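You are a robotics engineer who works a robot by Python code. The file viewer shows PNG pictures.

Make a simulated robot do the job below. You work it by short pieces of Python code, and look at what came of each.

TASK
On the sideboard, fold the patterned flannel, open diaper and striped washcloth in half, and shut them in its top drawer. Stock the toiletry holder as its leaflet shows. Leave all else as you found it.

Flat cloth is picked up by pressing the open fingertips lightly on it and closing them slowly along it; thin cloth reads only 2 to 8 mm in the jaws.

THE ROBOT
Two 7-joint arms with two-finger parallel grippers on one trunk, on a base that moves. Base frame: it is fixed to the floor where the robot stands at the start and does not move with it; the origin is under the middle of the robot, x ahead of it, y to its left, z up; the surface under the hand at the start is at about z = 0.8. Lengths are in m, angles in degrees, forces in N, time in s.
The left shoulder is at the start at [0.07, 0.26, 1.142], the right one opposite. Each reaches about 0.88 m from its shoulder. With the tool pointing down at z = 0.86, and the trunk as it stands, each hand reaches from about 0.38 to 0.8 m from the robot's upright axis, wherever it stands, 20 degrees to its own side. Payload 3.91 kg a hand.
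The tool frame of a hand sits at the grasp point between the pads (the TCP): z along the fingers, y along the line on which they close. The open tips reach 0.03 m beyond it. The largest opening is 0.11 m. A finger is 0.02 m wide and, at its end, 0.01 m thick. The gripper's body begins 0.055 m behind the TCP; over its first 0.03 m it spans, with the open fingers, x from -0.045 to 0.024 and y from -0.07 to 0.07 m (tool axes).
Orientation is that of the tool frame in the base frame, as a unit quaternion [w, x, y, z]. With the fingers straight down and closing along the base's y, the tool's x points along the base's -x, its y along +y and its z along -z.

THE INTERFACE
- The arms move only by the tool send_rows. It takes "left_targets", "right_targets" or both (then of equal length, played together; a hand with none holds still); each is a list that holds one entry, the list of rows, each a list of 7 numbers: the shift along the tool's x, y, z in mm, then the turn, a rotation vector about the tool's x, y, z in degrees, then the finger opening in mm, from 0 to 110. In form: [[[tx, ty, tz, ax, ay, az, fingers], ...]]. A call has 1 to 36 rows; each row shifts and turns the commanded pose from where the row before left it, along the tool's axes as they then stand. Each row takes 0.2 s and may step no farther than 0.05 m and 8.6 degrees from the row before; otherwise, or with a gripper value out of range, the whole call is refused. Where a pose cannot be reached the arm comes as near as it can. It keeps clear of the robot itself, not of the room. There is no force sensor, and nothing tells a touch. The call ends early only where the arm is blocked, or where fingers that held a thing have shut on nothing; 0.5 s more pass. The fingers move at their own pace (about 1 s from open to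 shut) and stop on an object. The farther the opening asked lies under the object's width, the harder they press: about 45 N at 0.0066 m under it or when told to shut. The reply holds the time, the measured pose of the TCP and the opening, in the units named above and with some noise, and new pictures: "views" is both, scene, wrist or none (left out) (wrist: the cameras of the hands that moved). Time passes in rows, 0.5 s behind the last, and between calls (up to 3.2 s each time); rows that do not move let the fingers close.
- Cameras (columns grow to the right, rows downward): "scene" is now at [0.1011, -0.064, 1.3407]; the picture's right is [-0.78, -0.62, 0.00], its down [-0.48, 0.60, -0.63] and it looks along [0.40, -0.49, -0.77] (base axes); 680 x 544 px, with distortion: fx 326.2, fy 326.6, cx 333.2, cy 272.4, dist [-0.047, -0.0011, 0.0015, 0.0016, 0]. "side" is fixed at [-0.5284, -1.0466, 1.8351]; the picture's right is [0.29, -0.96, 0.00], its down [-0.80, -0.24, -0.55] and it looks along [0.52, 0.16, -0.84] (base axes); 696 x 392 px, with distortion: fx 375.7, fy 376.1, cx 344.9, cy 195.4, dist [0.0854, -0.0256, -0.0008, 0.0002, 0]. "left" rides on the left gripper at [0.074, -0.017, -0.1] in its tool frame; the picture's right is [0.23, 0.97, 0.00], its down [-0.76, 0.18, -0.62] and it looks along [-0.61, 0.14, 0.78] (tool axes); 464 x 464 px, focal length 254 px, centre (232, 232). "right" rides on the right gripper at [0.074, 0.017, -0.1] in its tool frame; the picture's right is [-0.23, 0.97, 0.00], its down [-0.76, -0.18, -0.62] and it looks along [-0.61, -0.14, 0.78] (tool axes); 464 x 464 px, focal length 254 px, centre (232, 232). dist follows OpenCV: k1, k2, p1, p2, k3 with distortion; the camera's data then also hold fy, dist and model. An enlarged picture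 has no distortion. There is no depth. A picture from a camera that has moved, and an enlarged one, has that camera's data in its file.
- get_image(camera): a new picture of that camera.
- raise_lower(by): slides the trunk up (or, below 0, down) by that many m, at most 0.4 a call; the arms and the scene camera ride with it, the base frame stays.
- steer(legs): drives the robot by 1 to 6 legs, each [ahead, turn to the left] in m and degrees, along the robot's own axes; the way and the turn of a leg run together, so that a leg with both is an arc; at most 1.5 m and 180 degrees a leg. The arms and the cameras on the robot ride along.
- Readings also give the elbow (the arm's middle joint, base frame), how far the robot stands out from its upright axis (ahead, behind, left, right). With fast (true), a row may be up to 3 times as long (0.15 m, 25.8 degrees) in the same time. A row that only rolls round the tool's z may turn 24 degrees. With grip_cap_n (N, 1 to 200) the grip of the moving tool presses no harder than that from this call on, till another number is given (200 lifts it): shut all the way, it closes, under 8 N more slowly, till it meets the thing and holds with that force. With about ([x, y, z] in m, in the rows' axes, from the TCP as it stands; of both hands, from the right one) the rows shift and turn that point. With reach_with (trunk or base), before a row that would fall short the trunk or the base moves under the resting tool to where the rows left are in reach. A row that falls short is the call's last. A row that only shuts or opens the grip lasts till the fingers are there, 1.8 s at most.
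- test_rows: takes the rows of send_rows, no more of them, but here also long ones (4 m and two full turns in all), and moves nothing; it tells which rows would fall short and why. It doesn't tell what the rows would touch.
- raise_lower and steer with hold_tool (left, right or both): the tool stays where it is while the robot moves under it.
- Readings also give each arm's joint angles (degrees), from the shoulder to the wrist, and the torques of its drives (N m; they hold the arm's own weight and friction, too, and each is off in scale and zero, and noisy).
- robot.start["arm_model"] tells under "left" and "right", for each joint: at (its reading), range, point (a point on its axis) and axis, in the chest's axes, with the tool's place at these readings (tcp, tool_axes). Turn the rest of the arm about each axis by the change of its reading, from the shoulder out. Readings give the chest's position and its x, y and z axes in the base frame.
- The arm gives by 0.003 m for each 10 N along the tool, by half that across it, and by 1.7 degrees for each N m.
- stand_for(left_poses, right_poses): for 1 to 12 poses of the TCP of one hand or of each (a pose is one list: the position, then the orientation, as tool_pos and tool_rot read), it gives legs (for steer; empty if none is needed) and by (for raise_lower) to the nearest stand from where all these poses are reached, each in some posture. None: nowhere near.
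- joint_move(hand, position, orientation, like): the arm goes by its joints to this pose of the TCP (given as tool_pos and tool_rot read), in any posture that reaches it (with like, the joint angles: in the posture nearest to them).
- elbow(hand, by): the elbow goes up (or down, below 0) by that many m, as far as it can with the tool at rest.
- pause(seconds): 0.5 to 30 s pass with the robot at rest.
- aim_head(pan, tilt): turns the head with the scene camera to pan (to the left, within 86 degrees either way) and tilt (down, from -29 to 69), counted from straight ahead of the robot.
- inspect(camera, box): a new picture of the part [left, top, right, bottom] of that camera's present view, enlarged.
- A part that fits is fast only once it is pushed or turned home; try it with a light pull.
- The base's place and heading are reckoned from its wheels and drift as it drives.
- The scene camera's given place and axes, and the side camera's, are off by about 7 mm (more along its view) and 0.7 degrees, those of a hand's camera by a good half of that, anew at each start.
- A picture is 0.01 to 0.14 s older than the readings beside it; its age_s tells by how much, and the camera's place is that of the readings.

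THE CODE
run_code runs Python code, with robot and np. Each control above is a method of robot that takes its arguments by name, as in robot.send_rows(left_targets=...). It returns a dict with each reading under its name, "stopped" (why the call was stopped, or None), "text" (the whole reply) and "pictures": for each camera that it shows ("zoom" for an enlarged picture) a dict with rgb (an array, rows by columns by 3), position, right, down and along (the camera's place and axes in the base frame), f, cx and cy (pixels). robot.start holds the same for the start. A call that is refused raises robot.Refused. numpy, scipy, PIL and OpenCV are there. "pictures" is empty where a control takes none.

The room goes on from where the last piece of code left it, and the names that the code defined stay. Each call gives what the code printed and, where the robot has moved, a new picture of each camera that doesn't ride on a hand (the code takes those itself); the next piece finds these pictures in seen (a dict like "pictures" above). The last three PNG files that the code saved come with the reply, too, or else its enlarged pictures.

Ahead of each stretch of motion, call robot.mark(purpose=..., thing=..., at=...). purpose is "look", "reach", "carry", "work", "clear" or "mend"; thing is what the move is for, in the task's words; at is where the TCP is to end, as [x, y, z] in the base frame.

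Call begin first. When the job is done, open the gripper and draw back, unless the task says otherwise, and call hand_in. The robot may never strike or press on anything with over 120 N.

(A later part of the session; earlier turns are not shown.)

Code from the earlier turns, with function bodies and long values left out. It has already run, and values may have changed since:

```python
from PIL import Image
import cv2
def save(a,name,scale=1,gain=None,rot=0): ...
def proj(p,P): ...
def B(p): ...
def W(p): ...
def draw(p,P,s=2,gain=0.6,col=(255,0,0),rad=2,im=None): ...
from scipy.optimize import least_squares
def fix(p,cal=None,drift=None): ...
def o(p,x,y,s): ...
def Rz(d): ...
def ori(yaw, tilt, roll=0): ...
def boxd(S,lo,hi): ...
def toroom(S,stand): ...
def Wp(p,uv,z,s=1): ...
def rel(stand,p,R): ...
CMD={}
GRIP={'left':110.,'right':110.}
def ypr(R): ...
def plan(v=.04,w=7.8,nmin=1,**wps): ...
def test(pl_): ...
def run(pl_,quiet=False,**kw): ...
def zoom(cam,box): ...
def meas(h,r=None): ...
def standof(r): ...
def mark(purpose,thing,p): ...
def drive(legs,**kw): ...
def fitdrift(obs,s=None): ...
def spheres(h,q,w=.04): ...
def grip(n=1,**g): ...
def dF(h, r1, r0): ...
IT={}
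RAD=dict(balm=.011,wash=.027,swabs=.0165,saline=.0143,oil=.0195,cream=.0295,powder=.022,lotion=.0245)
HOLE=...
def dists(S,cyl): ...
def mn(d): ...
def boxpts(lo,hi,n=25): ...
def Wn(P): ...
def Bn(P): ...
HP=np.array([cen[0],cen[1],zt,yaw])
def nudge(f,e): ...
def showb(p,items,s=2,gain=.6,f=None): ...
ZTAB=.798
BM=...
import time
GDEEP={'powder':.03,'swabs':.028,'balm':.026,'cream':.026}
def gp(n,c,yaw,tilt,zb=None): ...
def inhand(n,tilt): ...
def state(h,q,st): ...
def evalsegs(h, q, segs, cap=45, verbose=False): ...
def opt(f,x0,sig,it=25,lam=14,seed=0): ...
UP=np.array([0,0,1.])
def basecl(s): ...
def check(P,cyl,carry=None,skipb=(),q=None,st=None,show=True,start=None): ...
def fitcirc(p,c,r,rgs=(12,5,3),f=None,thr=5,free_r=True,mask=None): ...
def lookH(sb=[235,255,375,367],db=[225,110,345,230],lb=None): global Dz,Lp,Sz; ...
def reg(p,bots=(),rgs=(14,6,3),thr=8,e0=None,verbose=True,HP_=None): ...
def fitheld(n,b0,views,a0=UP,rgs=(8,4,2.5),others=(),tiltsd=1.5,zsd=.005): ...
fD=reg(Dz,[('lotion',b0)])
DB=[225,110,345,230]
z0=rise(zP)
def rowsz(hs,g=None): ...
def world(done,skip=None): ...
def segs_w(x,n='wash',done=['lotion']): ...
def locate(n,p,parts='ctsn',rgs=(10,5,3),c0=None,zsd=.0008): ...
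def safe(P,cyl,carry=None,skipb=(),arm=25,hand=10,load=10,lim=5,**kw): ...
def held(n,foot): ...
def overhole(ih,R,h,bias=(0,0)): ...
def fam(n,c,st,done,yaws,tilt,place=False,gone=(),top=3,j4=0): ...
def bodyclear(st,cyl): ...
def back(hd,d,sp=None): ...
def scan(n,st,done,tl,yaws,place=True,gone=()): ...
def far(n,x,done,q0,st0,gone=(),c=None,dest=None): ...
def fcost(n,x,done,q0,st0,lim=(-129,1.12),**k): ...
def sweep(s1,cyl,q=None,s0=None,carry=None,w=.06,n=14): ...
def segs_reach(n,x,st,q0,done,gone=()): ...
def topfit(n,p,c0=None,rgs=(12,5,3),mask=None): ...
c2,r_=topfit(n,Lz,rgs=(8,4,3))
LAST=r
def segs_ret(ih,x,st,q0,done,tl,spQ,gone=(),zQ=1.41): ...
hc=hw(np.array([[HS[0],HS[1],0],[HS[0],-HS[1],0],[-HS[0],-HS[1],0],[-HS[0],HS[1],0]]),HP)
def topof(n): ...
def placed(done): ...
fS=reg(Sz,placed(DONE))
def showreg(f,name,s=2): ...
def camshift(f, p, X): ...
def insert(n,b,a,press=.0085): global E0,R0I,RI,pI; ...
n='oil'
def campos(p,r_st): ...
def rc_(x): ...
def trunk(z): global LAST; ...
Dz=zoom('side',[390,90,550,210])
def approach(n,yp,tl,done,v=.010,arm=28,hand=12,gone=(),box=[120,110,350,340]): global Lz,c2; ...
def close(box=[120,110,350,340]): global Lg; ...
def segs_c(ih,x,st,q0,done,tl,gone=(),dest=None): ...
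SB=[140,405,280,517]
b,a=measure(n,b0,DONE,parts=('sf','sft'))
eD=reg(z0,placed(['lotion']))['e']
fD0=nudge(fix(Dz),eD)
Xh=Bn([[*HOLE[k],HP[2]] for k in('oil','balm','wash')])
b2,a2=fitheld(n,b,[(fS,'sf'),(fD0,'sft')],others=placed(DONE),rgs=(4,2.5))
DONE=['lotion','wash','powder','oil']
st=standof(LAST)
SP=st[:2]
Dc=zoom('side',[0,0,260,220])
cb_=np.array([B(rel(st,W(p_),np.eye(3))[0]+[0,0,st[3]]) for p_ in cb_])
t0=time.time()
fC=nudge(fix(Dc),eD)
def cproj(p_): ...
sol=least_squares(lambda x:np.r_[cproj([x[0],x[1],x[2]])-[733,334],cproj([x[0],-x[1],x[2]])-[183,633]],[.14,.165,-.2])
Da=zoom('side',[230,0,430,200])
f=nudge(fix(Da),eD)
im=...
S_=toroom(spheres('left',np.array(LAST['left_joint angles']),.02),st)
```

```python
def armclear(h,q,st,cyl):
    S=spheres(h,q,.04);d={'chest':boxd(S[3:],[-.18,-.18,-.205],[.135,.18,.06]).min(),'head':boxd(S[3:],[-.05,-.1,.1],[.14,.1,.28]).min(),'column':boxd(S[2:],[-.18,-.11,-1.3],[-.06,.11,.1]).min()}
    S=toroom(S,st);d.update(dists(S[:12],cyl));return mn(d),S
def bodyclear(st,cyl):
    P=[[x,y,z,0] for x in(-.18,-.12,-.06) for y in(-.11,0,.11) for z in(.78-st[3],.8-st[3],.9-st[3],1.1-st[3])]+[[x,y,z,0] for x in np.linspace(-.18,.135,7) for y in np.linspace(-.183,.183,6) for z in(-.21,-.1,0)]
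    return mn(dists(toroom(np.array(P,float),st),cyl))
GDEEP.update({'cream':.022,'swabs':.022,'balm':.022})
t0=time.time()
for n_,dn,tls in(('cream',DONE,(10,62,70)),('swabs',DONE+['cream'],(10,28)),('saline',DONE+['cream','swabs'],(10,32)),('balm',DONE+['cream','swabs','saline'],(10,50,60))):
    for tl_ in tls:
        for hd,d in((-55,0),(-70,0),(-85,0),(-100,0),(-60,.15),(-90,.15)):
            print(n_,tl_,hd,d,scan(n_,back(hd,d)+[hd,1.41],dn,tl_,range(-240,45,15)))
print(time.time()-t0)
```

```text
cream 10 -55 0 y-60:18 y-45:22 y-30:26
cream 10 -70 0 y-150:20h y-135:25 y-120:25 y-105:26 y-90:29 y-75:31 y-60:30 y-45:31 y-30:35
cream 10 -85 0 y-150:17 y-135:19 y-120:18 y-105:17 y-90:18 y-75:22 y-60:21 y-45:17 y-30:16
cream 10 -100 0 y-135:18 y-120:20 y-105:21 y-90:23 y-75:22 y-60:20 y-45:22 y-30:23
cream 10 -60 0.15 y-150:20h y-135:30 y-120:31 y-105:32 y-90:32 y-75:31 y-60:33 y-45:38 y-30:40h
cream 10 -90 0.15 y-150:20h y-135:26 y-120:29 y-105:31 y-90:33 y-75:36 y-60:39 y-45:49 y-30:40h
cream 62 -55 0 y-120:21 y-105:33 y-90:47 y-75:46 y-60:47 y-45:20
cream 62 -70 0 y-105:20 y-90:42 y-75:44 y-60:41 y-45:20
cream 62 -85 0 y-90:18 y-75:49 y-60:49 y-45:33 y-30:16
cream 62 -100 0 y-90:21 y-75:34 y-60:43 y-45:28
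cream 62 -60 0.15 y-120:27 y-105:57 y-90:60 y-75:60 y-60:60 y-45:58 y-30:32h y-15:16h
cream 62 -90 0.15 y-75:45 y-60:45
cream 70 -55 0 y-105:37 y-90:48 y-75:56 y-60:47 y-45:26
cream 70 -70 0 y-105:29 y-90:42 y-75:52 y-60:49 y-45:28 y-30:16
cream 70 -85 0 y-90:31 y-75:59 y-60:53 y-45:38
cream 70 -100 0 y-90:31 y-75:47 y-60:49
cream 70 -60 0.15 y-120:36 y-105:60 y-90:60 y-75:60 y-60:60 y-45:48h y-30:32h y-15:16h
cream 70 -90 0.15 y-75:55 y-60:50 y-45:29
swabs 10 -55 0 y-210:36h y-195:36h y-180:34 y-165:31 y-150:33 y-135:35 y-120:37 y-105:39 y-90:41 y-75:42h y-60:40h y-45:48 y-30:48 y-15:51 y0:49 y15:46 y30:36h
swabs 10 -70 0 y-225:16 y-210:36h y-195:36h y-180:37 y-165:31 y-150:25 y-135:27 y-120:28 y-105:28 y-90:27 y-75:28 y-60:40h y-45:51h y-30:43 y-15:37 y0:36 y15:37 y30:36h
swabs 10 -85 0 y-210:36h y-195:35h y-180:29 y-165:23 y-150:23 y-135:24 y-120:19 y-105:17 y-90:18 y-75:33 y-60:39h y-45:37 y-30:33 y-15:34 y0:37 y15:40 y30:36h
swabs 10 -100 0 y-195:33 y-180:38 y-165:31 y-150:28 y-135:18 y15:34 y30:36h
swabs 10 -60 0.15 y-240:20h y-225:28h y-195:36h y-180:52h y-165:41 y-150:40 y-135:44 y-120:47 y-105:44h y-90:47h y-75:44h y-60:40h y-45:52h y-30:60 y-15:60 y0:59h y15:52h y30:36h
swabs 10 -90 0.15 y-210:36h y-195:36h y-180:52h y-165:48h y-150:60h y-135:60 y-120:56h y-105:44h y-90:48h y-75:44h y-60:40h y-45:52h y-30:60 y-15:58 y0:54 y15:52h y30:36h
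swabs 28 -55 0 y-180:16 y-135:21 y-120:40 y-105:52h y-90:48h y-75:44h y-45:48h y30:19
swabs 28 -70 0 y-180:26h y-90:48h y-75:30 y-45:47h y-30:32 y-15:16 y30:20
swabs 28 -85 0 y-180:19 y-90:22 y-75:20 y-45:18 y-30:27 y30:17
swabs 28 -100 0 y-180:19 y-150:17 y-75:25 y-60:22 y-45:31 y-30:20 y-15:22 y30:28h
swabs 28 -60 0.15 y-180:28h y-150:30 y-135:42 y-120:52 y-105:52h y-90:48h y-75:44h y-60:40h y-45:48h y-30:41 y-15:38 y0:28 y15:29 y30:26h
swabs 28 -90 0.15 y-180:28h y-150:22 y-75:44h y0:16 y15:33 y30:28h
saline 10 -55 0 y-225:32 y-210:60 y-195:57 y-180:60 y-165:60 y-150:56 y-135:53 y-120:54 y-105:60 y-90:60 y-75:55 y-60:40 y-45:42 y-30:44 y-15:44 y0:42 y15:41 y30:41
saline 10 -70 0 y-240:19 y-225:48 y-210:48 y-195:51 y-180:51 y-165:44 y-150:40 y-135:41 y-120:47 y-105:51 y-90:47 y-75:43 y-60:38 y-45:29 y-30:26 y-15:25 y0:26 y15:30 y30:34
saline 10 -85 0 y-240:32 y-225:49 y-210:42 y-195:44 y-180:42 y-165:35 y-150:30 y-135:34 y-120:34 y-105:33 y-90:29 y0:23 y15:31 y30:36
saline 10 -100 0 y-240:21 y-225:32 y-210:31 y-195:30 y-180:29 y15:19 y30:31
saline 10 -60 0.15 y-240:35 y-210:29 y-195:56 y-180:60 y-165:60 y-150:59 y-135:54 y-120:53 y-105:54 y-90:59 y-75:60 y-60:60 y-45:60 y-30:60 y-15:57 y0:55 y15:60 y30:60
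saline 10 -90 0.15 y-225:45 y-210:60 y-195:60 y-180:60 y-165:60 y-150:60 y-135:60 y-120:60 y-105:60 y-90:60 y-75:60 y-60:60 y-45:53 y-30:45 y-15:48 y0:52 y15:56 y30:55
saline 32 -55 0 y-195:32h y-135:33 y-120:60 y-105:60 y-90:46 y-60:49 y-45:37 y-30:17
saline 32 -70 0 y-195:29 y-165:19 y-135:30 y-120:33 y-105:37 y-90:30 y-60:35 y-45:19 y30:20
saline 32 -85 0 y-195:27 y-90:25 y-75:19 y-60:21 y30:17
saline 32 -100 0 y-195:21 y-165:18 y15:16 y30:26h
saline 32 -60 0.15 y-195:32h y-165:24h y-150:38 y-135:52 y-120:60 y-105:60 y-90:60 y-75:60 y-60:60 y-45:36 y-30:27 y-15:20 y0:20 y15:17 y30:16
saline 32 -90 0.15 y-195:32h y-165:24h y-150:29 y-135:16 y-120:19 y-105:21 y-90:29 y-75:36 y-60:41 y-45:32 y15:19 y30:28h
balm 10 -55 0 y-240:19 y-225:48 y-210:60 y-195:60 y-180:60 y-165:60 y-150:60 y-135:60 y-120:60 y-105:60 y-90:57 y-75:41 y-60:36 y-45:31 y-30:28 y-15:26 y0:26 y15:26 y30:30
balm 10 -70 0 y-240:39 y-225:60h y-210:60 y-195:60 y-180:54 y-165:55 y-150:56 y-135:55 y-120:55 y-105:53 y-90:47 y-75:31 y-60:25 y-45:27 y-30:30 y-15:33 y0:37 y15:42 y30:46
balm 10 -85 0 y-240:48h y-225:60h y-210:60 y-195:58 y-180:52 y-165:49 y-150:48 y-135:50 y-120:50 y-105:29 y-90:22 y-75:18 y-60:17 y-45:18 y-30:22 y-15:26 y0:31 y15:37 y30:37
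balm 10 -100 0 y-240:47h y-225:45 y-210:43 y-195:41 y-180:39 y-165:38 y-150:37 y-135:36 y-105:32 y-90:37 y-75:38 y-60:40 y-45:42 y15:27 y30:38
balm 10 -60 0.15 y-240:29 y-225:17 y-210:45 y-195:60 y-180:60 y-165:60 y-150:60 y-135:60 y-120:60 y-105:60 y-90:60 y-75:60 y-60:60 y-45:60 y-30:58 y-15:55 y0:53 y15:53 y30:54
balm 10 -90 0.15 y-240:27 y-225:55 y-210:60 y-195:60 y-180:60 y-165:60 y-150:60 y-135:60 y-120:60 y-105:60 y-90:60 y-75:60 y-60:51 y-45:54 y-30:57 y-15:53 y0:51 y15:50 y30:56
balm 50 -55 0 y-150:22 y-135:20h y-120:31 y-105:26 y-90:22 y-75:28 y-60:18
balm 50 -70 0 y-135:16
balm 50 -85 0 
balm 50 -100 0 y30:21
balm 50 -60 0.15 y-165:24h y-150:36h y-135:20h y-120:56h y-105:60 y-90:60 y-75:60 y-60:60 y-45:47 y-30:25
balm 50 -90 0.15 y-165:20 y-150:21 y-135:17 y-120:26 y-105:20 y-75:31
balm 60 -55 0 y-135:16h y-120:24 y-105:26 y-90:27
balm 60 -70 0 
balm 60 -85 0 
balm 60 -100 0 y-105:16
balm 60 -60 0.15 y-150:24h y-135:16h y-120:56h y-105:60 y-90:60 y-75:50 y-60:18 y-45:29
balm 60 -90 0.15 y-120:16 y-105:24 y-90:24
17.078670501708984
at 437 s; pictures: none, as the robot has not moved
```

```python
n='saline';st0=standof(LAST);QS=np.array(LAST['left_joint angles']);t0=time.time();HDF=-112
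def segs_sal(x):
    tl,yp,zP,yq=x[:4];s1=SP+[HDF,1.41];p0,R0=state('left',QS,st0);A=(x[4:7],ori(x[7],33));cy0=world(DONE);cyl=world(DONE,n);w=.05;ih=(n,inhand(n,tl))
    pg,Rg=gp(n,IT[n][:2],yp,tl);pre=pg-Rg[:,2]*.025+UP*.03;dz=1.41-zP;pA=rel(s1,Rz(st0[2]).T@(A[0]-[st0[0],st0[1],0]),np.eye(3))[0];yA=x[7]+HDF-st0[2]
    pq,Rq=gp(n,x[11:13],yq,tl);pl=pg+UP*dz
    return [dict(name='leave',st=st0,cyl=cy0,w=.036,n=4,wps=[(p0+UP*.04,R0),A]),dict(name='reach',st=s1,cyl=cy0,w=w,n=12,wps=[((pA+pre+UP*dz)/2+x[8:11],ori((yA+yp)/2,tl)),(pre+UP*dz,Rg)]),
      dict(name='grasp',st=SP+[HDF,zP],cyl=cyl,w=w,n=2,wps=[(pg,Rg)]),dict(name='carry',st=s1,cyl=cyl,w=.015,n=16,carry=ih,skipb=('tab',),wps=[(pl*.7+pq*.3+x[13:16],ori(yp*.75+yq*.25,tl)),(pl*.35+pq*.65+x[16:19],ori(yp*.35+yq*.65,tl)),(pq+UP*.05,Rq),(pq,Rq)])]
def f(x):
    c,w,T,Q=evalsegs('left',QS,segs_sal(x),cap=55);return c+max(0,34-Q[3][3])**2*.4
xs,bf=opt(f,[31,-76,1.22,-190, .36,-.72,1.04,-190, 0,-.02,.1, .32,-.77, 0,0,.17,0,0,.2],[2,5,.015,8, .02,.02,.02,6, .02,.02,.02, .02,.02, .02,.02,.02,.02,.02,.02],it=30)
print(xs.round(3).tolist(),bf,time.time()-t0);QQ=evalsegs('left',QS,segs_sal(xs),verbose=True)[3]
for hd in(-70,-85,-100):
    for tl_ in(62,70):print(hd,tl_,fam('cream',HOLE['cream'],SP+[hd,1.41],DONE,range(-105,-44,15),tl_,place=True,top=2))
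```

```text
[27.221, -72.099, 1.258, -190.009, 0.347, -0.717, 0.958, -187.92, 0.01, 0.11, 0.048, 0.301, -0.804, 0.077, 0.087, 0.182, -0.034, 0.036, 0.183] 38.001108198352185 33.966397523880005
    leave [-99.7    1.41] [  69.   71. -118.  113.  -28.    5. -147.] worst 48 lim4 elb [ 0.63 -0.63  1.34]
    reach [-112.      1.41] [  79.   86. -103.   43.  -45.   15.  -83.] worst 65 move lim7 elb [ 0.61 -0.68  1.39]
    grasp [-112.      1.26] [  66.   79. -107.   33.  -30.   25.  -73.] worst 42 arm-leaflet elb [ 0.58 -0.71  1.21]
    carry [-112.      1.41] [  62.   70. -118.  101.  -21.    4. -145.] worst 64 load-leaflet elb [ 0.55 -0.75  1.32]
-70 62 [(44, -75, 53, 'shelf', 15, 17, 'holder', [-29, 36, -43, 108, 41, -10, -157], [0.48, -0.11, 1.12]), (42, -90, 42, 'shelf', 14, 17, 'holder', [-33, 39, -28, 107, 16, -2, -158], [0.49, -0.09, 1.14])]
-70 70 [(52, -75, 59, 'shelf', 17, 17, 'holder', [-27, 35, -47, 101, 46, 1, -155], [0.47, -0.12, 1.11]), (49, -60, 72, 'side', 16, 17, 'holder', [-21, 29, -58, 99, 68, -7, -156], [0.45, -0.15, 1.08])]
-85 62 [(49, -75, 62, 'shelf', 16, 17, 'holder', [-46, 29, -27, 108, 43, -2, -156], [0.48, -0.14, 1.16]), (49, -60, 72, 'shelf', 16, 17, 'holder', [-38, 27, -42, 107, 66, -10, -156], [0.46, -0.17, 1.12])]
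-85 70 [(59, -75, 65, 'shelf', 20, 17, 'holder', [-43, 28, -31, 100, 49, 9, -152], [0.47, -0.15, 1.14]), (53, -60, 72, 'side', 18, 17, 'holder', [-38, 22, -39, 100, 66, 1, -153], [0.43, -0.17, 1.11])]
-100 62 [(43, -60, 67, 'column', 14, 17, 'holder', [-52, 16, -26, 105, 63, -2, -149], [0.44, -0.19, 1.16]), (34, -75, 49, 'planter', 11, 17, 'holder', [-55, 25, -28, 103, 57, 4, -146], [0.5, -0.2, 1.19])]
-100 70 [(49, -60, 54, 'column', 16, 17, 'holder', [-50, 12, -24, 97, 65, 8, -146], [0.42, -0.19, 1.15]), (47, -75, 56, 'shelf', 16, 17, 'holder', [-50, 24, -33, 94, 66, 12, -141], [0.48, -0.22, 1.16])]
at 437 s; pictures: none, as the robot has not moved
```

```python
p0,R0=CMD['left'];GRIP['left']=36;A=(np.array([.39,-.71,1.03]),ori(-180,31))
P=plan(v=.03,w=6.5,left=[(p0+[0,-.002,.018],R0,36),(p0+[.008,-.018,.045],R0,38),(A[0],A[1],46)]);GRIP['left']=0
qA=safe(P,world(DONE),hand=5);assert sweep(SP+[-115,1.41],world(DONE),q=qA)>30
mark('clear','oil',A[0]);run(grip(left=36),quiet=True);run(P,quiet=True)
mark('reach','saline',[.785,-1.0,.895]);A7=drive([(0,-12.5)]);save(A7['rgb'],'a.png',2,.65)
```

```text
9 rows; q [  80.   84. -116.  122.  -38.    4. -140.] maxdq 4 {'lim7': 16, 'lim4': 17, 'hand-oil': 17}
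sweep {'body-tab': 82, 'hand-lotion': 84}
t 441.5 stopped None stand [   0.061   -0.331 -112.196    1.411]
  left [ 0.2981 -0.7724  1.0297] [167.4  31.    0.2] err [0. 0. 0.] 0.0 grip 0.0441 
     q [  78.1   84.6 -114.6  122.3  -38.2    4.2 -140.7] elb [ 0.56 -0.72  1.39] leaflet -0.076 
     tq [7.41, 3.68, 6.37, 3.68, 0.72, 0.49, -0.05]
  right [-0.0834 -0.09    0.8755] [ -5.8  56.9 160.9] err [0. 0. 0.] 0.0 grip 0.0397 
     q [-49.7  52.3 -46.1 100.5 -26.8   8.5 -59.2] elb [-0.41 -0.02  1.23] chest 0.196 
     tq [-9.9, 8.11, -2.64, 4.27, -1.11, 0.61, -0.01]
at 442 s; pictures: scene, side, a.png
```

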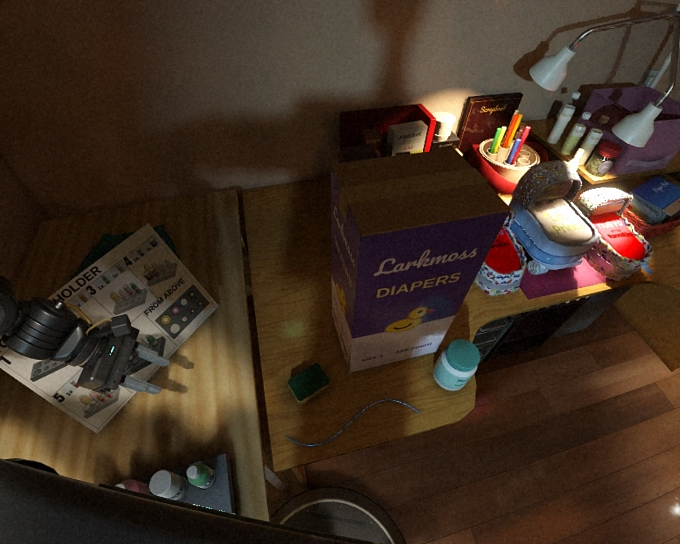

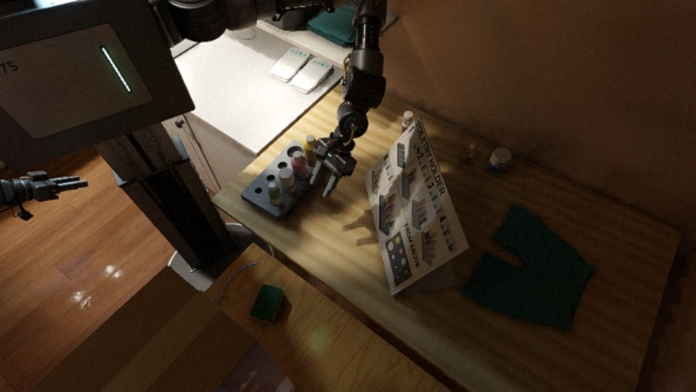

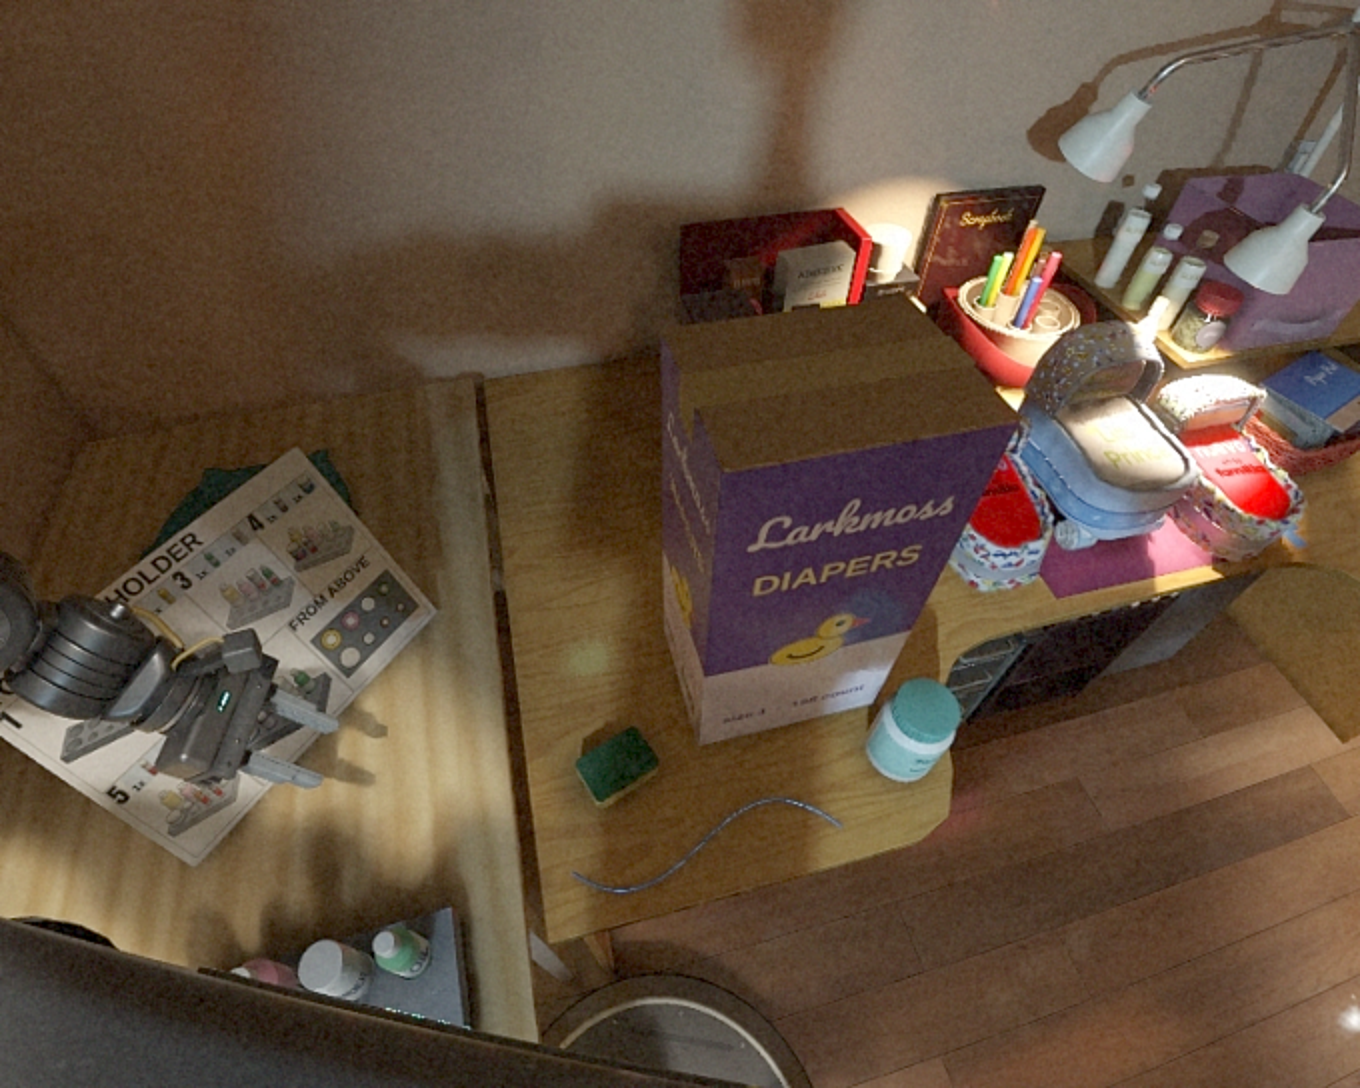

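```python
fitdrift([('lTR',o(A7,297,448,2)),('lBR',o(A7,437,611,2)),('lBL',o(A7,194,866,2)),('sponge',o(A7,615,763,2)),(B(hc[2]),o(A7,453,908,2)),(topof('oil'),o(A7,384,943,2)),(topof('powder'),o(A7,324,965,2))])
st=standof(LAST);SP=st[:2];QS=np.array(LAST['left_joint angles']);print(basecl(st))
def rc_(x):
    c,w,T,Q=evalsegs('left',QS,segs_reach(n,x,st,QS,DONE),cap=55);return c+max(0,35-Q[-1][3])**2*.4+max(0,x[0]-34)*3
xr,bf=opt(rc_,[29,-72,1.24,0,0,.09],[1.5,4,.015,.02,.02,.02],it=18);print(xr.round(3),bf);evalsegs('left',QS,segs_reach(n,xr,st,QS,DONE),verbose=True)[:3]
sg_=segs_reach(n,xr,st,QS,DONE);print([(w[0].round(3),ypr(w[1])[0]) for w in sg_[0]['wps']])
P=plan(v=.036,w=7,left=[(p_,R_,50) for p_,R_ in sg_[0]['wps']]);q1,_=check(P,world(DONE));sweep(st[:3]+[xr[2]],world(DONE),q=q1,w=.05)
```

```text
drift [0.0094 0.0039] 2.1774141973620216 res [-0.4 -0.8 -0.   0.   0.5  0.3  0.8  0.1 -0.4 -0.7  0.5  0.5 -0.9 -0.1] stand [   0.06    -0.331 -112.023    1.411]
{'sb': 0.053, 'leg': 0.062, 'desk': 0.025}
[ 30.699 -79.124   1.282  -0.011   0.019   0.112] 16.878981451850326
    reach [-112.02    1.41] [  86.   87. -124.   46.  -27.   23.  -78.] worst 60 lim4 elb [ 0.61 -0.67  1.39]
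    grasp [-112.02    1.28] [  64.   78. -127.   34.   -3.   31.  -56.] worst 41 arm-leaflet elb [ 0.58 -0.71  1.22]
[(array([ 0.531, -0.859,  1.167]), np.float64(-135.6)), (array([ 0.783, -0.986,  1.079]), np.float64(-79.1))]
18 rows; q [  84.   87. -122.   45.  -27.   23.  -78.] maxdq 10 {'lim4': 20, 'lim5': 24, 'lim3': 25}
sweep {'hand-saline': 48, 'arm-towel': 59, 'hand-wall': 81, 'body-tab': 88}
at 442 s; pictures: none, as the robot has not moved
```

```python
tl,yp,zP=30.7,-79.1,1.275
q1=safe(P,world(DONE),arm=35,hand=25);test(P)
mark('reach','saline',gp(n,IT[n][:2],yp,tl)[0]);run(P,quiet=True);print(LAST['left_joint angles'])
zP=1.28;assert sweep(st[:3]+[zP],world(DONE),w=.05)>20
trunk(zP)
Lz=zoom('left',[100,40,360,300]);Image.fromarray(showb(Lz,{k:[*IT[k][:2],ZTAB] for k in('cream','saline')},2,.55)).save('a.png')
```

```text
18 rows; q [  84.   87. -122.   45.  -27.   23.  -78.] maxdq 10 {'lim4': 20, 'lim5': 24, 'lim3': 25}
test: every row is in reach
[80.3, 87.7, -118.1, 45.5, -27.2, 22.6, -78.4]
sweep {'hand-saline': 45, 'arm-towel': 55, 'hand-wall': 77, 'body-tab': 88}
trunk [   0.061   -0.331 -112.023    1.28 ] None q [84.2, 87.7, -122.5, 45.6, -26.7, 22.6, -77.9] tcp [ 0.7843 -0.9849  0.9477]
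at 448 s; pictures: scene, side, a.png
```

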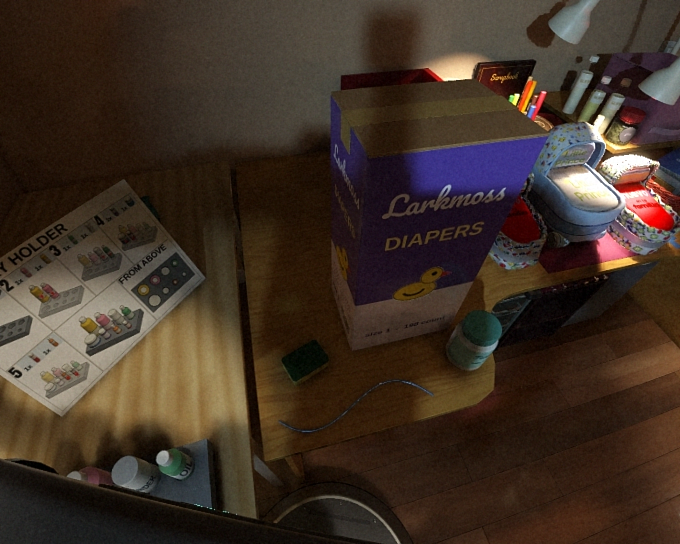

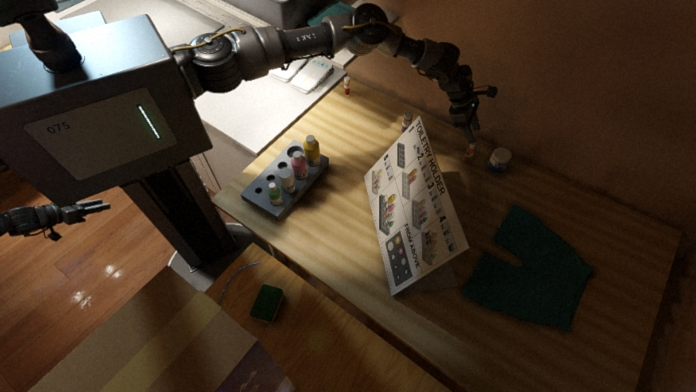

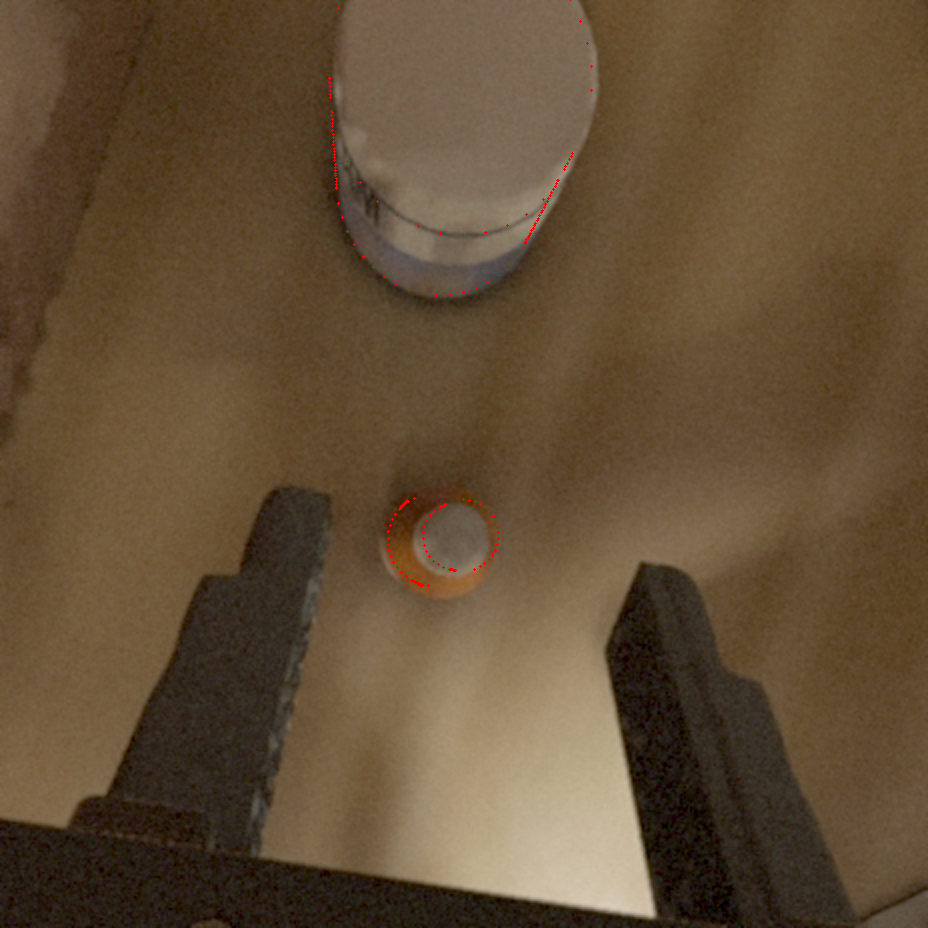

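```python
c,r_=topfit(n,Lz,Wp(Lz,(453,539),ZTAB+.084,2),(4,2.5));cb,_=fitcirc(Lz,np.array([*c[:2],ZTAB+BM[n][4]]),RAD[n],(4,2.5));IT[n][:2]=c[:2]
xc=locate('cream',Lz,'sfn',(6,3));IT['cream'][:2]=xc[:2]
off=approach(n,yp,tl,DONE,box=[150,150,310,310])
Dz=zoom('side',[420,95,536,185]);save(Dz['rgb'],'b.png',1.8,.5)
```

```text
circle [ 0.7894 -1.0047] z 0.882 dia 15.8 n 72 med 0.36
  circle [ 0.7884 -1.0035] z 0.851 dia 24.7 n 43 med 0.38
  located cream [ 0.822  -1.0982  0.7985] moved [-1.2  0.2  0.5] n 76 med 0.56
7 rows; q [  62.   79. -123.   34.   -6.   30.  -59.] maxdq 4 {'lim3': 22, 'arm-leaflet': 42, 'arm-towel': 58}
  left tip [ 0.7879 -1.0026  0.8681] err [-1.2  0.  -0.7] dF [  0.   -9.5 -15.3] grip 0.0502
  circle [ 0.7884 -1.0054] z 0.882 dia 15.1 n 60 med 0.3
top in tool [ 0.2  0.1 18. ] want [-0.8  0.  18.3]
at 450 s; pictures: scene, side, a.png, b.png
```

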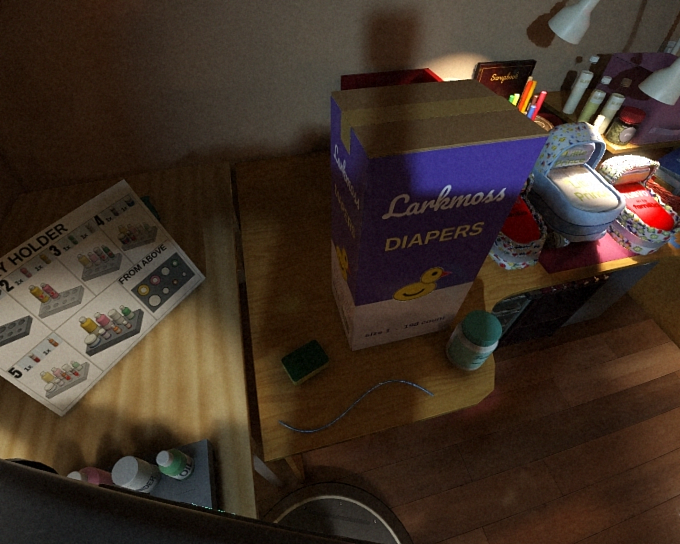

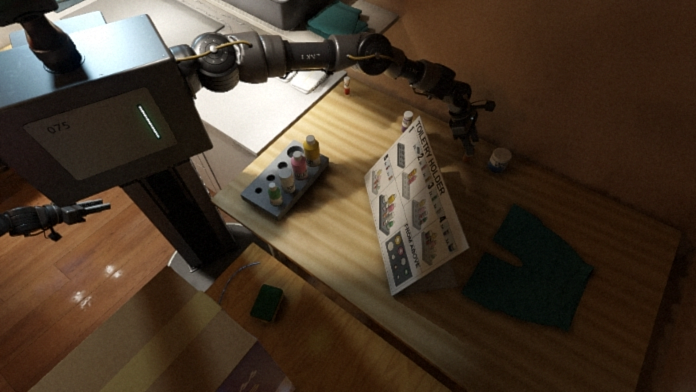

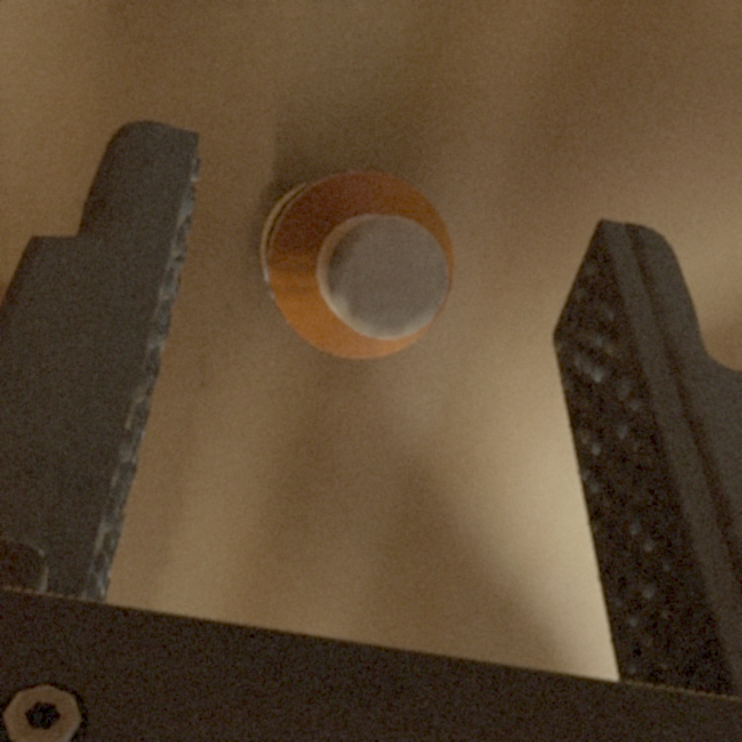

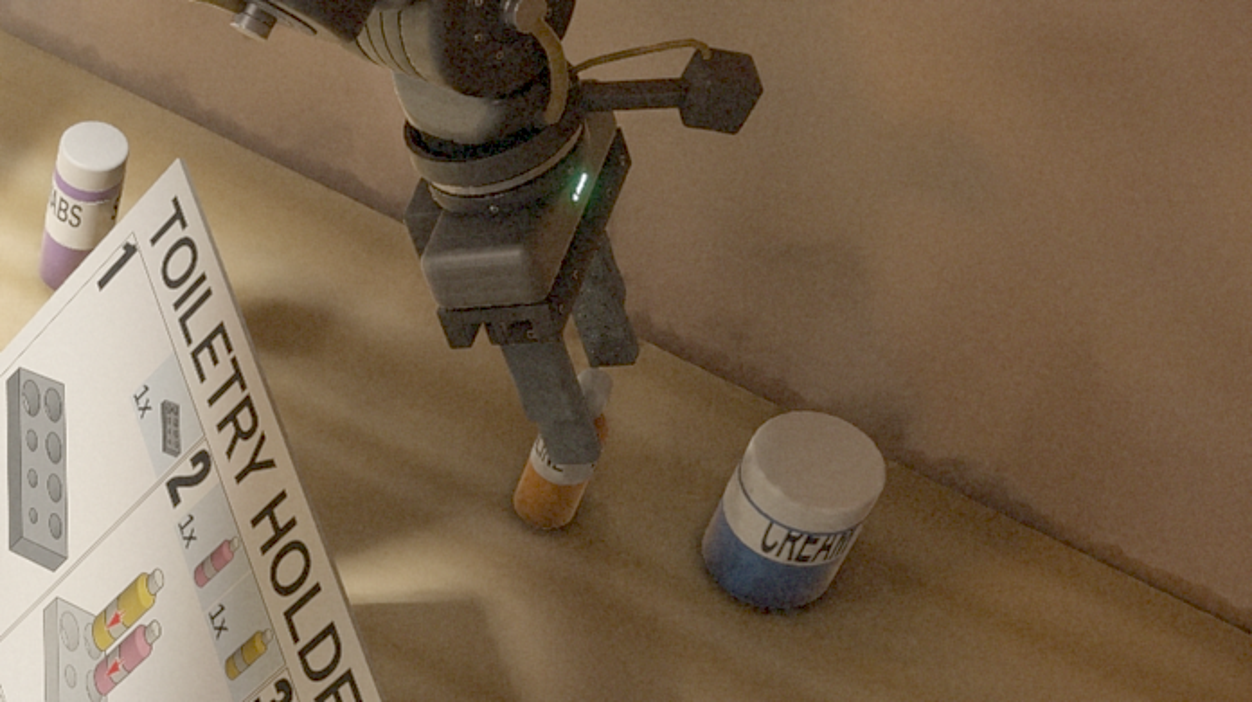

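```python
close(box=[150,150,310,310])
ih=held(n,[*c2[:2],ZTAB]);cyl=world(DONE,n);st=standof(LAST);SALP=np.array([.315,-.79])
assert sweep(st[:3]+[1.41],cyl,w=.02)>20
mark('carry','saline',[*SALP,.895]);trunk(1.41)
st=standof(LAST);QS=np.array(LAST['left_joint angles'])
Rq=ori(-185,tl);pq=np.array([*SALP,ZTAB+.004])-Rq@ih[1][0];print(pq)
for V in ([([.76,-.95,1.13],-85),([.62,-.87,1.21],-115),([.46,-.80,1.13],-155),([.34,-.785,.99],-182)],[([.76,-.92,1.08],-80),([.68,-.78,1.12],-90),([.52,-.74,1.08],-130),([.36,-.77,.98],-178)],[([.75,-.95,1.16],-90),([.60,-.88,1.21],-120),([.43,-.84,1.12],-165),([.33,-.795,.98],-185)]):
    P=plan(v=.032,w=6.5,left=[(p_,ori(y_,tl),0) for p_,y_ in V]+[(pq+UP*.025,Rq,0),(pq,Rq,0)]);check(P,cyl,ih,('tab',))
```

```text
grip 0.0137 err [-0.2 -0.2  0.1] [60.4, 78.4, -122.3, 32.8, -4.3, 31.7, -57.5]
sweep {'arm-leaflet': 45, 'hand-cream': 60, 'hand-wall': 73, 'body-tab': 89}
trunk [   0.061   -0.332 -112.023    1.409] None q [60.7, 78.6, -122.1, 33.2, -4.9, 31.4, -58.0] tcp [ 0.7874 -0.9968  1.0263]
[ 0.324  -0.791   0.9022]
26 rows; q [  73.   70. -139.  103.   -6.    7. -140.] maxdq 16 {'lim3': 8, 'lim5': 12, 'lim4': 22, 'load-leaflet': 40}
26 rows; q [  70.   71. -133.  103.   -9.    6. -141.] maxdq 14 {'lim3': 14, 'lim2': 18, 'lim4': 20, 'arm-towel': 55}
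27 rows; q [  71.   71. -136.  103.   -8.    6. -141.] maxdq 16 {'lim5': 8, 'lim3': 11, 'lim4': 27, 'load-leaflet': 40}
at 453 s; pictures: scene, side, a.png
```

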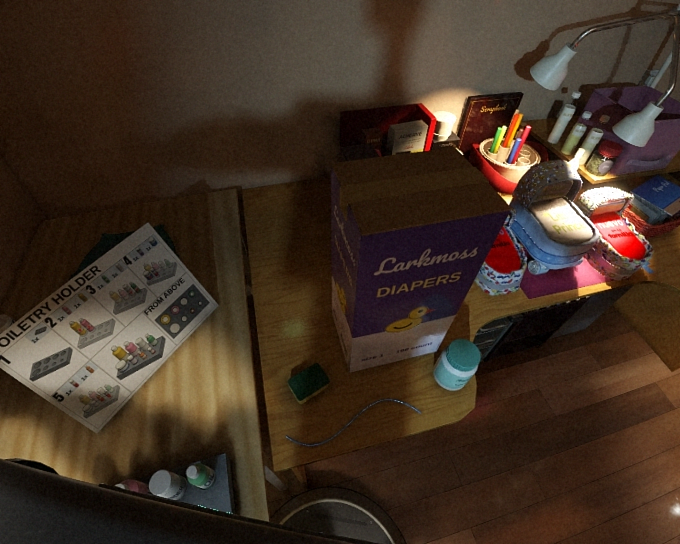

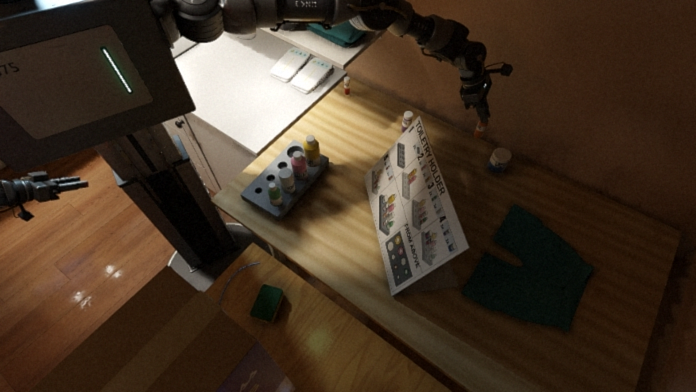

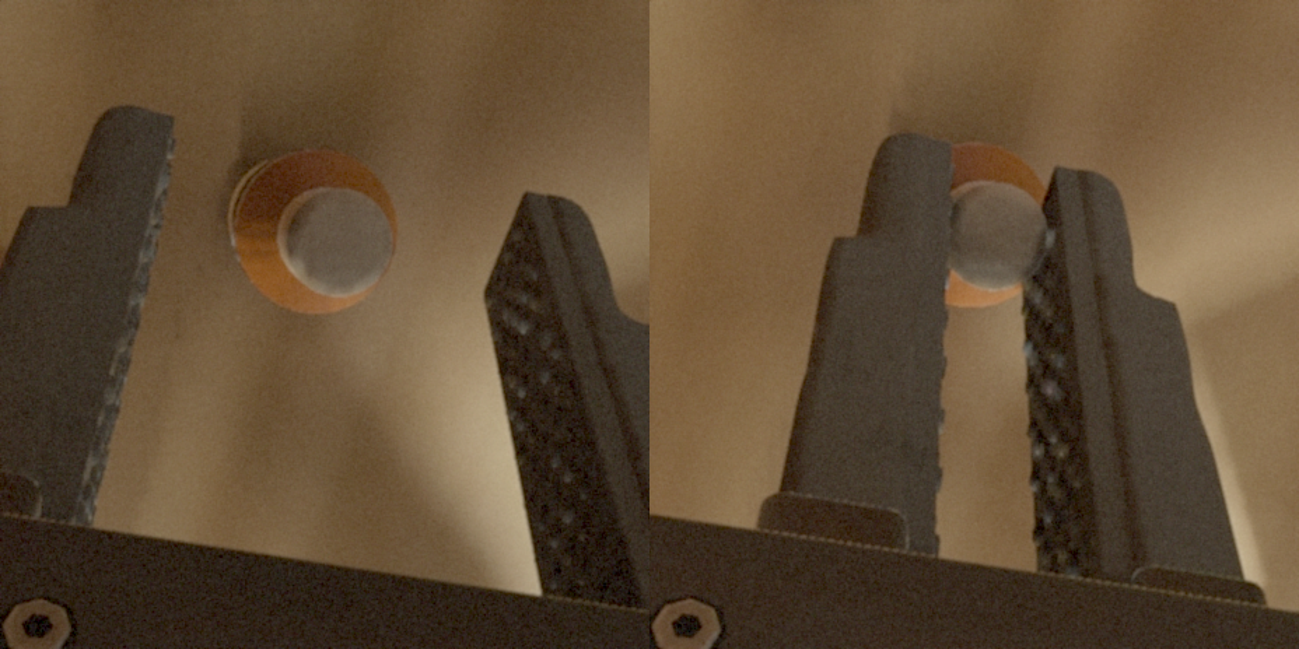

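```python
V=[([.76,-.92,1.08],-80),([.68,-.78,1.12],-90),([.52,-.74,1.08],-130),([.36,-.775,.98],-178)]
P=plan(v=.032,w=6.5,left=[(p_,ori(y_,tl),0) for p_,y_ in V]+[(pq+UP*.025,Rq,0),(pq,Rq,0)]);safe(P,cyl,ih,('tab',),load=25,hand=25);test(P)
run(P);r0=LAST
Sz=zoom('scene',[100,370,220,466]);Dz=zoom('side',[270,160,386,260]);save(Sz['rgb'],'a.png',1.5,.6);save(Dz['rgb'],'b.png',1.5,.6)
p,R=meas('left');b0=p+R@ih[1][0];print('kin',b0)
HOLE['tmp']=SALP;BM['tmp']=BM['saline'];b,a=fitheld('tmp',b0,[(fix(Sz),'sf'),(nudge(fix(Dz),eD),'sf')]);print(b)
```

```text
26 rows; q [  69.   72. -133.  103.   -9.    6. -142.] maxdq 14 {'lim3': 14, 'lim2': 18, 'lim4': 20, 'arm-towel': 55}
test: every row is in reach
t 458.3 stopped None stand [   0.061   -0.331 -112.023    1.409]
  left [ 0.3234 -0.7923  0.9013] [175.5  30.4   0.2] err [-0.6 -1.3 -0.9] 0.5 grip 0.0134 
     q [  61.8   73.3 -122.2  102.4  -13.4    5.7 -143.1] elb [ 0.53 -0.76  1.33] leaflet -0.161 
     tq [9.21, 7.85, 4.91, 3.52, 0.7, 0.42, 0.0]
kin [ 0.3149 -0.7916  0.801 ]
  foot-hole mm [ -2.3  -0.9 -32.5] lean deg [-0.68  0.41] sd [0.14 0.13 0.28] med 0.18
[ 0.3127 -0.7909  0.8011]
at 458 s; pictures: scene, side, a.png, b.png
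```

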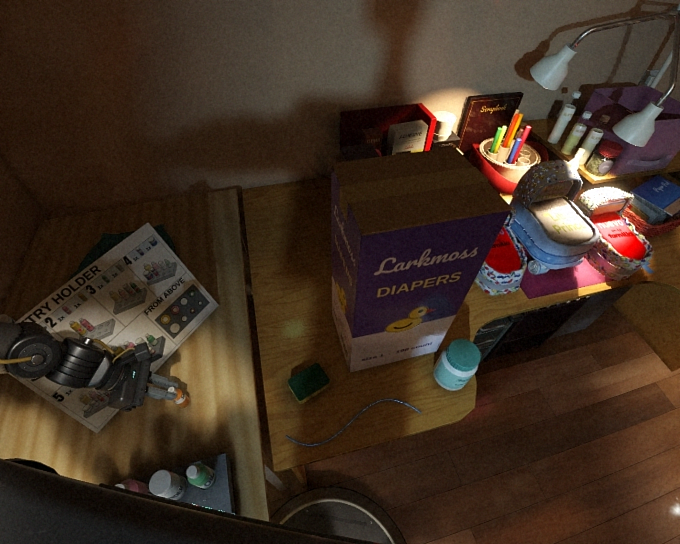

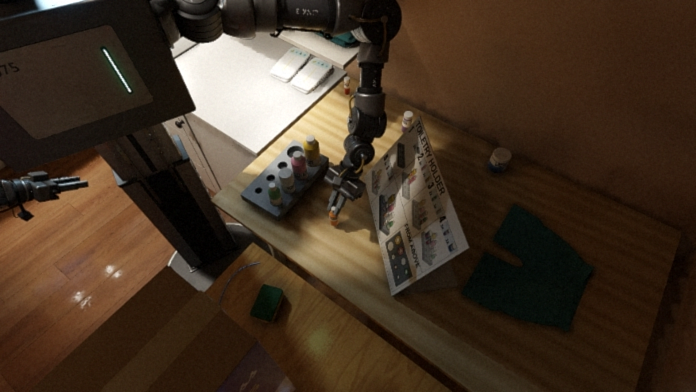

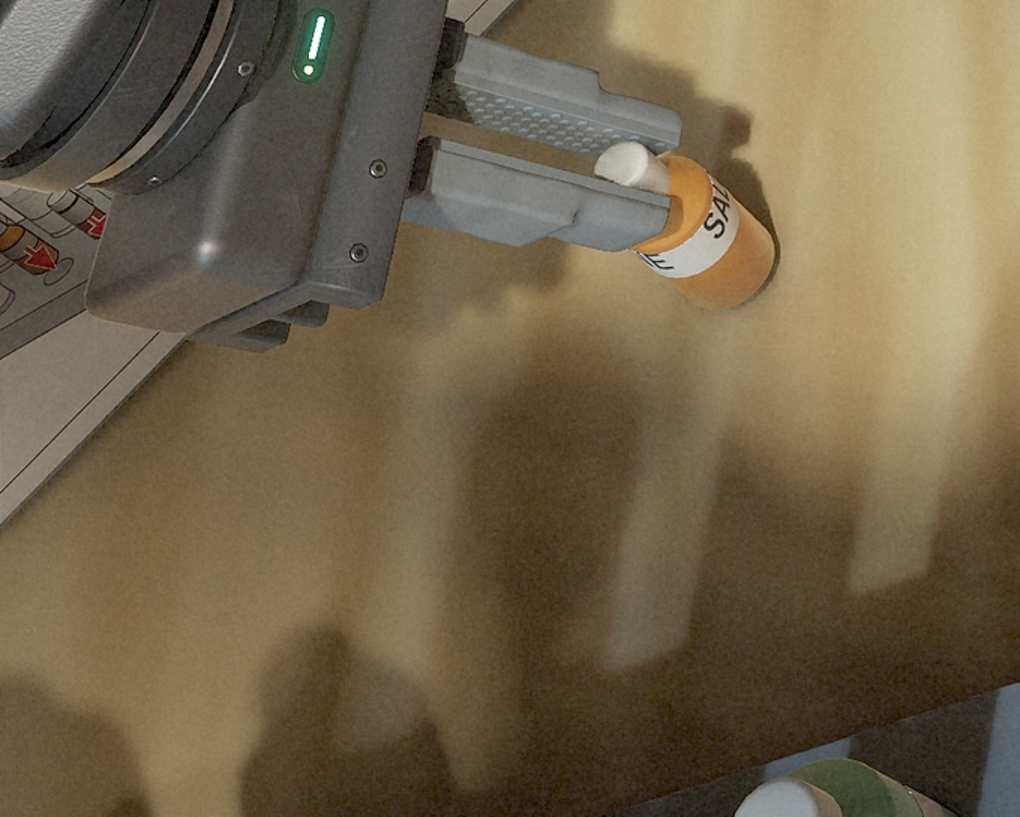

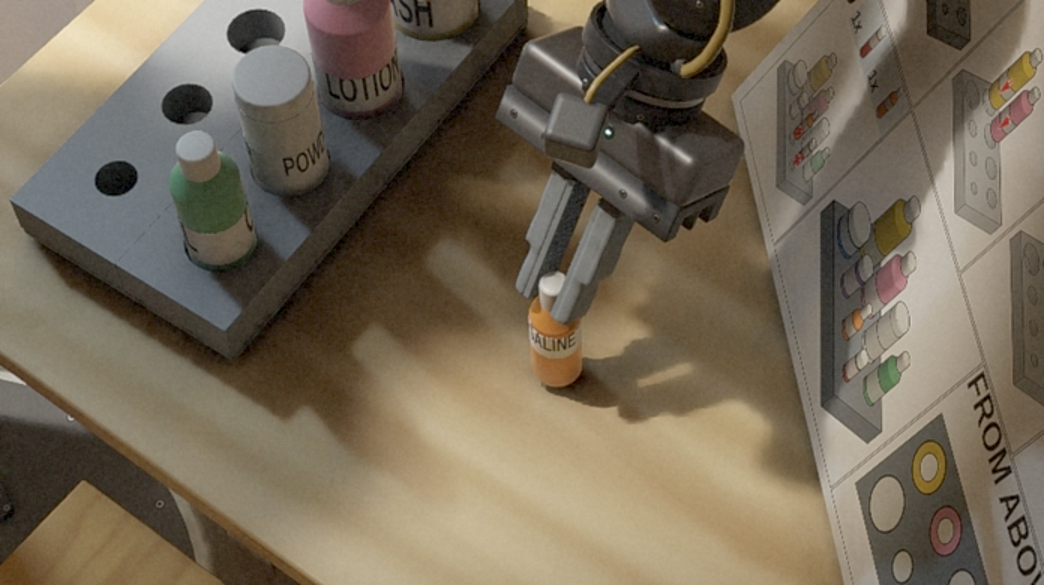

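```python
p0,R0=CMD['left'];E0=meas('left')[0]-p0
run({'left':[(p0-UP*.0025,R0,0),(p0-UP*.0037,R0,0)]},quiet=True);print(((meas('left')[0]-CMD['left'][0]-E0)*1000).round(1),dF('left',LAST,r0).round(1))
IT['saline'][:2]=[.3135,-.791];n='cream';st=standof(LAST);SP=st[:2];QS=np.array(LAST['left_joint angles']);t0=time.time()
def segs_cr(x):
    tl,yp,zP=x[:3];cyl=world(DONE,n);cy0=world(DONE);w=.088;pg,Rg=gp(n,IT[n][:2],yp,tl);pre=pg-Rg[:,2]*.03+UP*.028;dz=st[3]-zP;p0,R0=state('left',QS,st)
    return [dict(name='reach',st=st,cyl=cy0,w=w,n=22,wps=[(p0+UP*.05,R0),(x[3:6],ori(x[6],x[7])),(x[8:11],ori(x[11],x[12])),(pre+UP*dz,Rg)]),dict(name='grasp',st=SP+[st[2],zP],cyl=cyl,w=w,n=3,wps=[(pg,Rg)])]
def f(x):
    c,w,T,Q=evalsegs('left',QS,segs_cr(x),cap=50);return c+max(0,30-Q[-1][3])**2*.5+max(0,1.07-x[2])*5000
res=[]
for tl_ in(60,70):
    xc_,bf=opt(f,[tl_,-72,1.11, .47,-.80,1.10,-150,35, .68,-.90,1.22,-95,50],[3,3,.012, .03,.03,.02,8,4, .03,.03,.02,8,4],it=24);res.append((bf,xc_))
    print(xc_.round(3).tolist(),round(bf,1),time.time()-t0);evalsegs('left',QS,segs_cr(xc_),verbose=True)
```

```text
[-0.1 -0.1  0.7] [-1.3 -0.2 -1.5]
[50.457, -75.274, 1.091, 0.451, -0.761, 1.183, -158.95, 33.061, 0.554, -0.932, 1.118, -105.721, 59.465] 173.7 17.732900142669678
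    reach [-112.02    1.41] [ 117.   87. -125.   38.  -36.   14.  -93.] worst 45 lim4 elb [ 0.61 -0.68  1.41]
    grasp [-112.02    1.09] [  88.   78. -128.   25.  -10.   28.  -66.] worst -10 move arm-shelf elb [ 0.58 -0.72  1.07]
[49.593, -71.797, 1.115, 0.464, -0.749, 1.135, -184.365, 28.589, 0.587, -0.956, 1.152, -110.505, 52.015] 184.4 35.7083101272583
    reach [-112.02    1.41] [ 111.   87. -125.   41.  -31.   11.  -85.] worst 49 lim5 elb [ 0.61 -0.68  1.41]
    grasp [-112.02    1.11] [  83.   77. -128.   26.   -8.   25.  -59.] worst -10 move arm-shelf elb [ 0.57 -0.73  1.08]
at 459 s; pictures: scene, side
```

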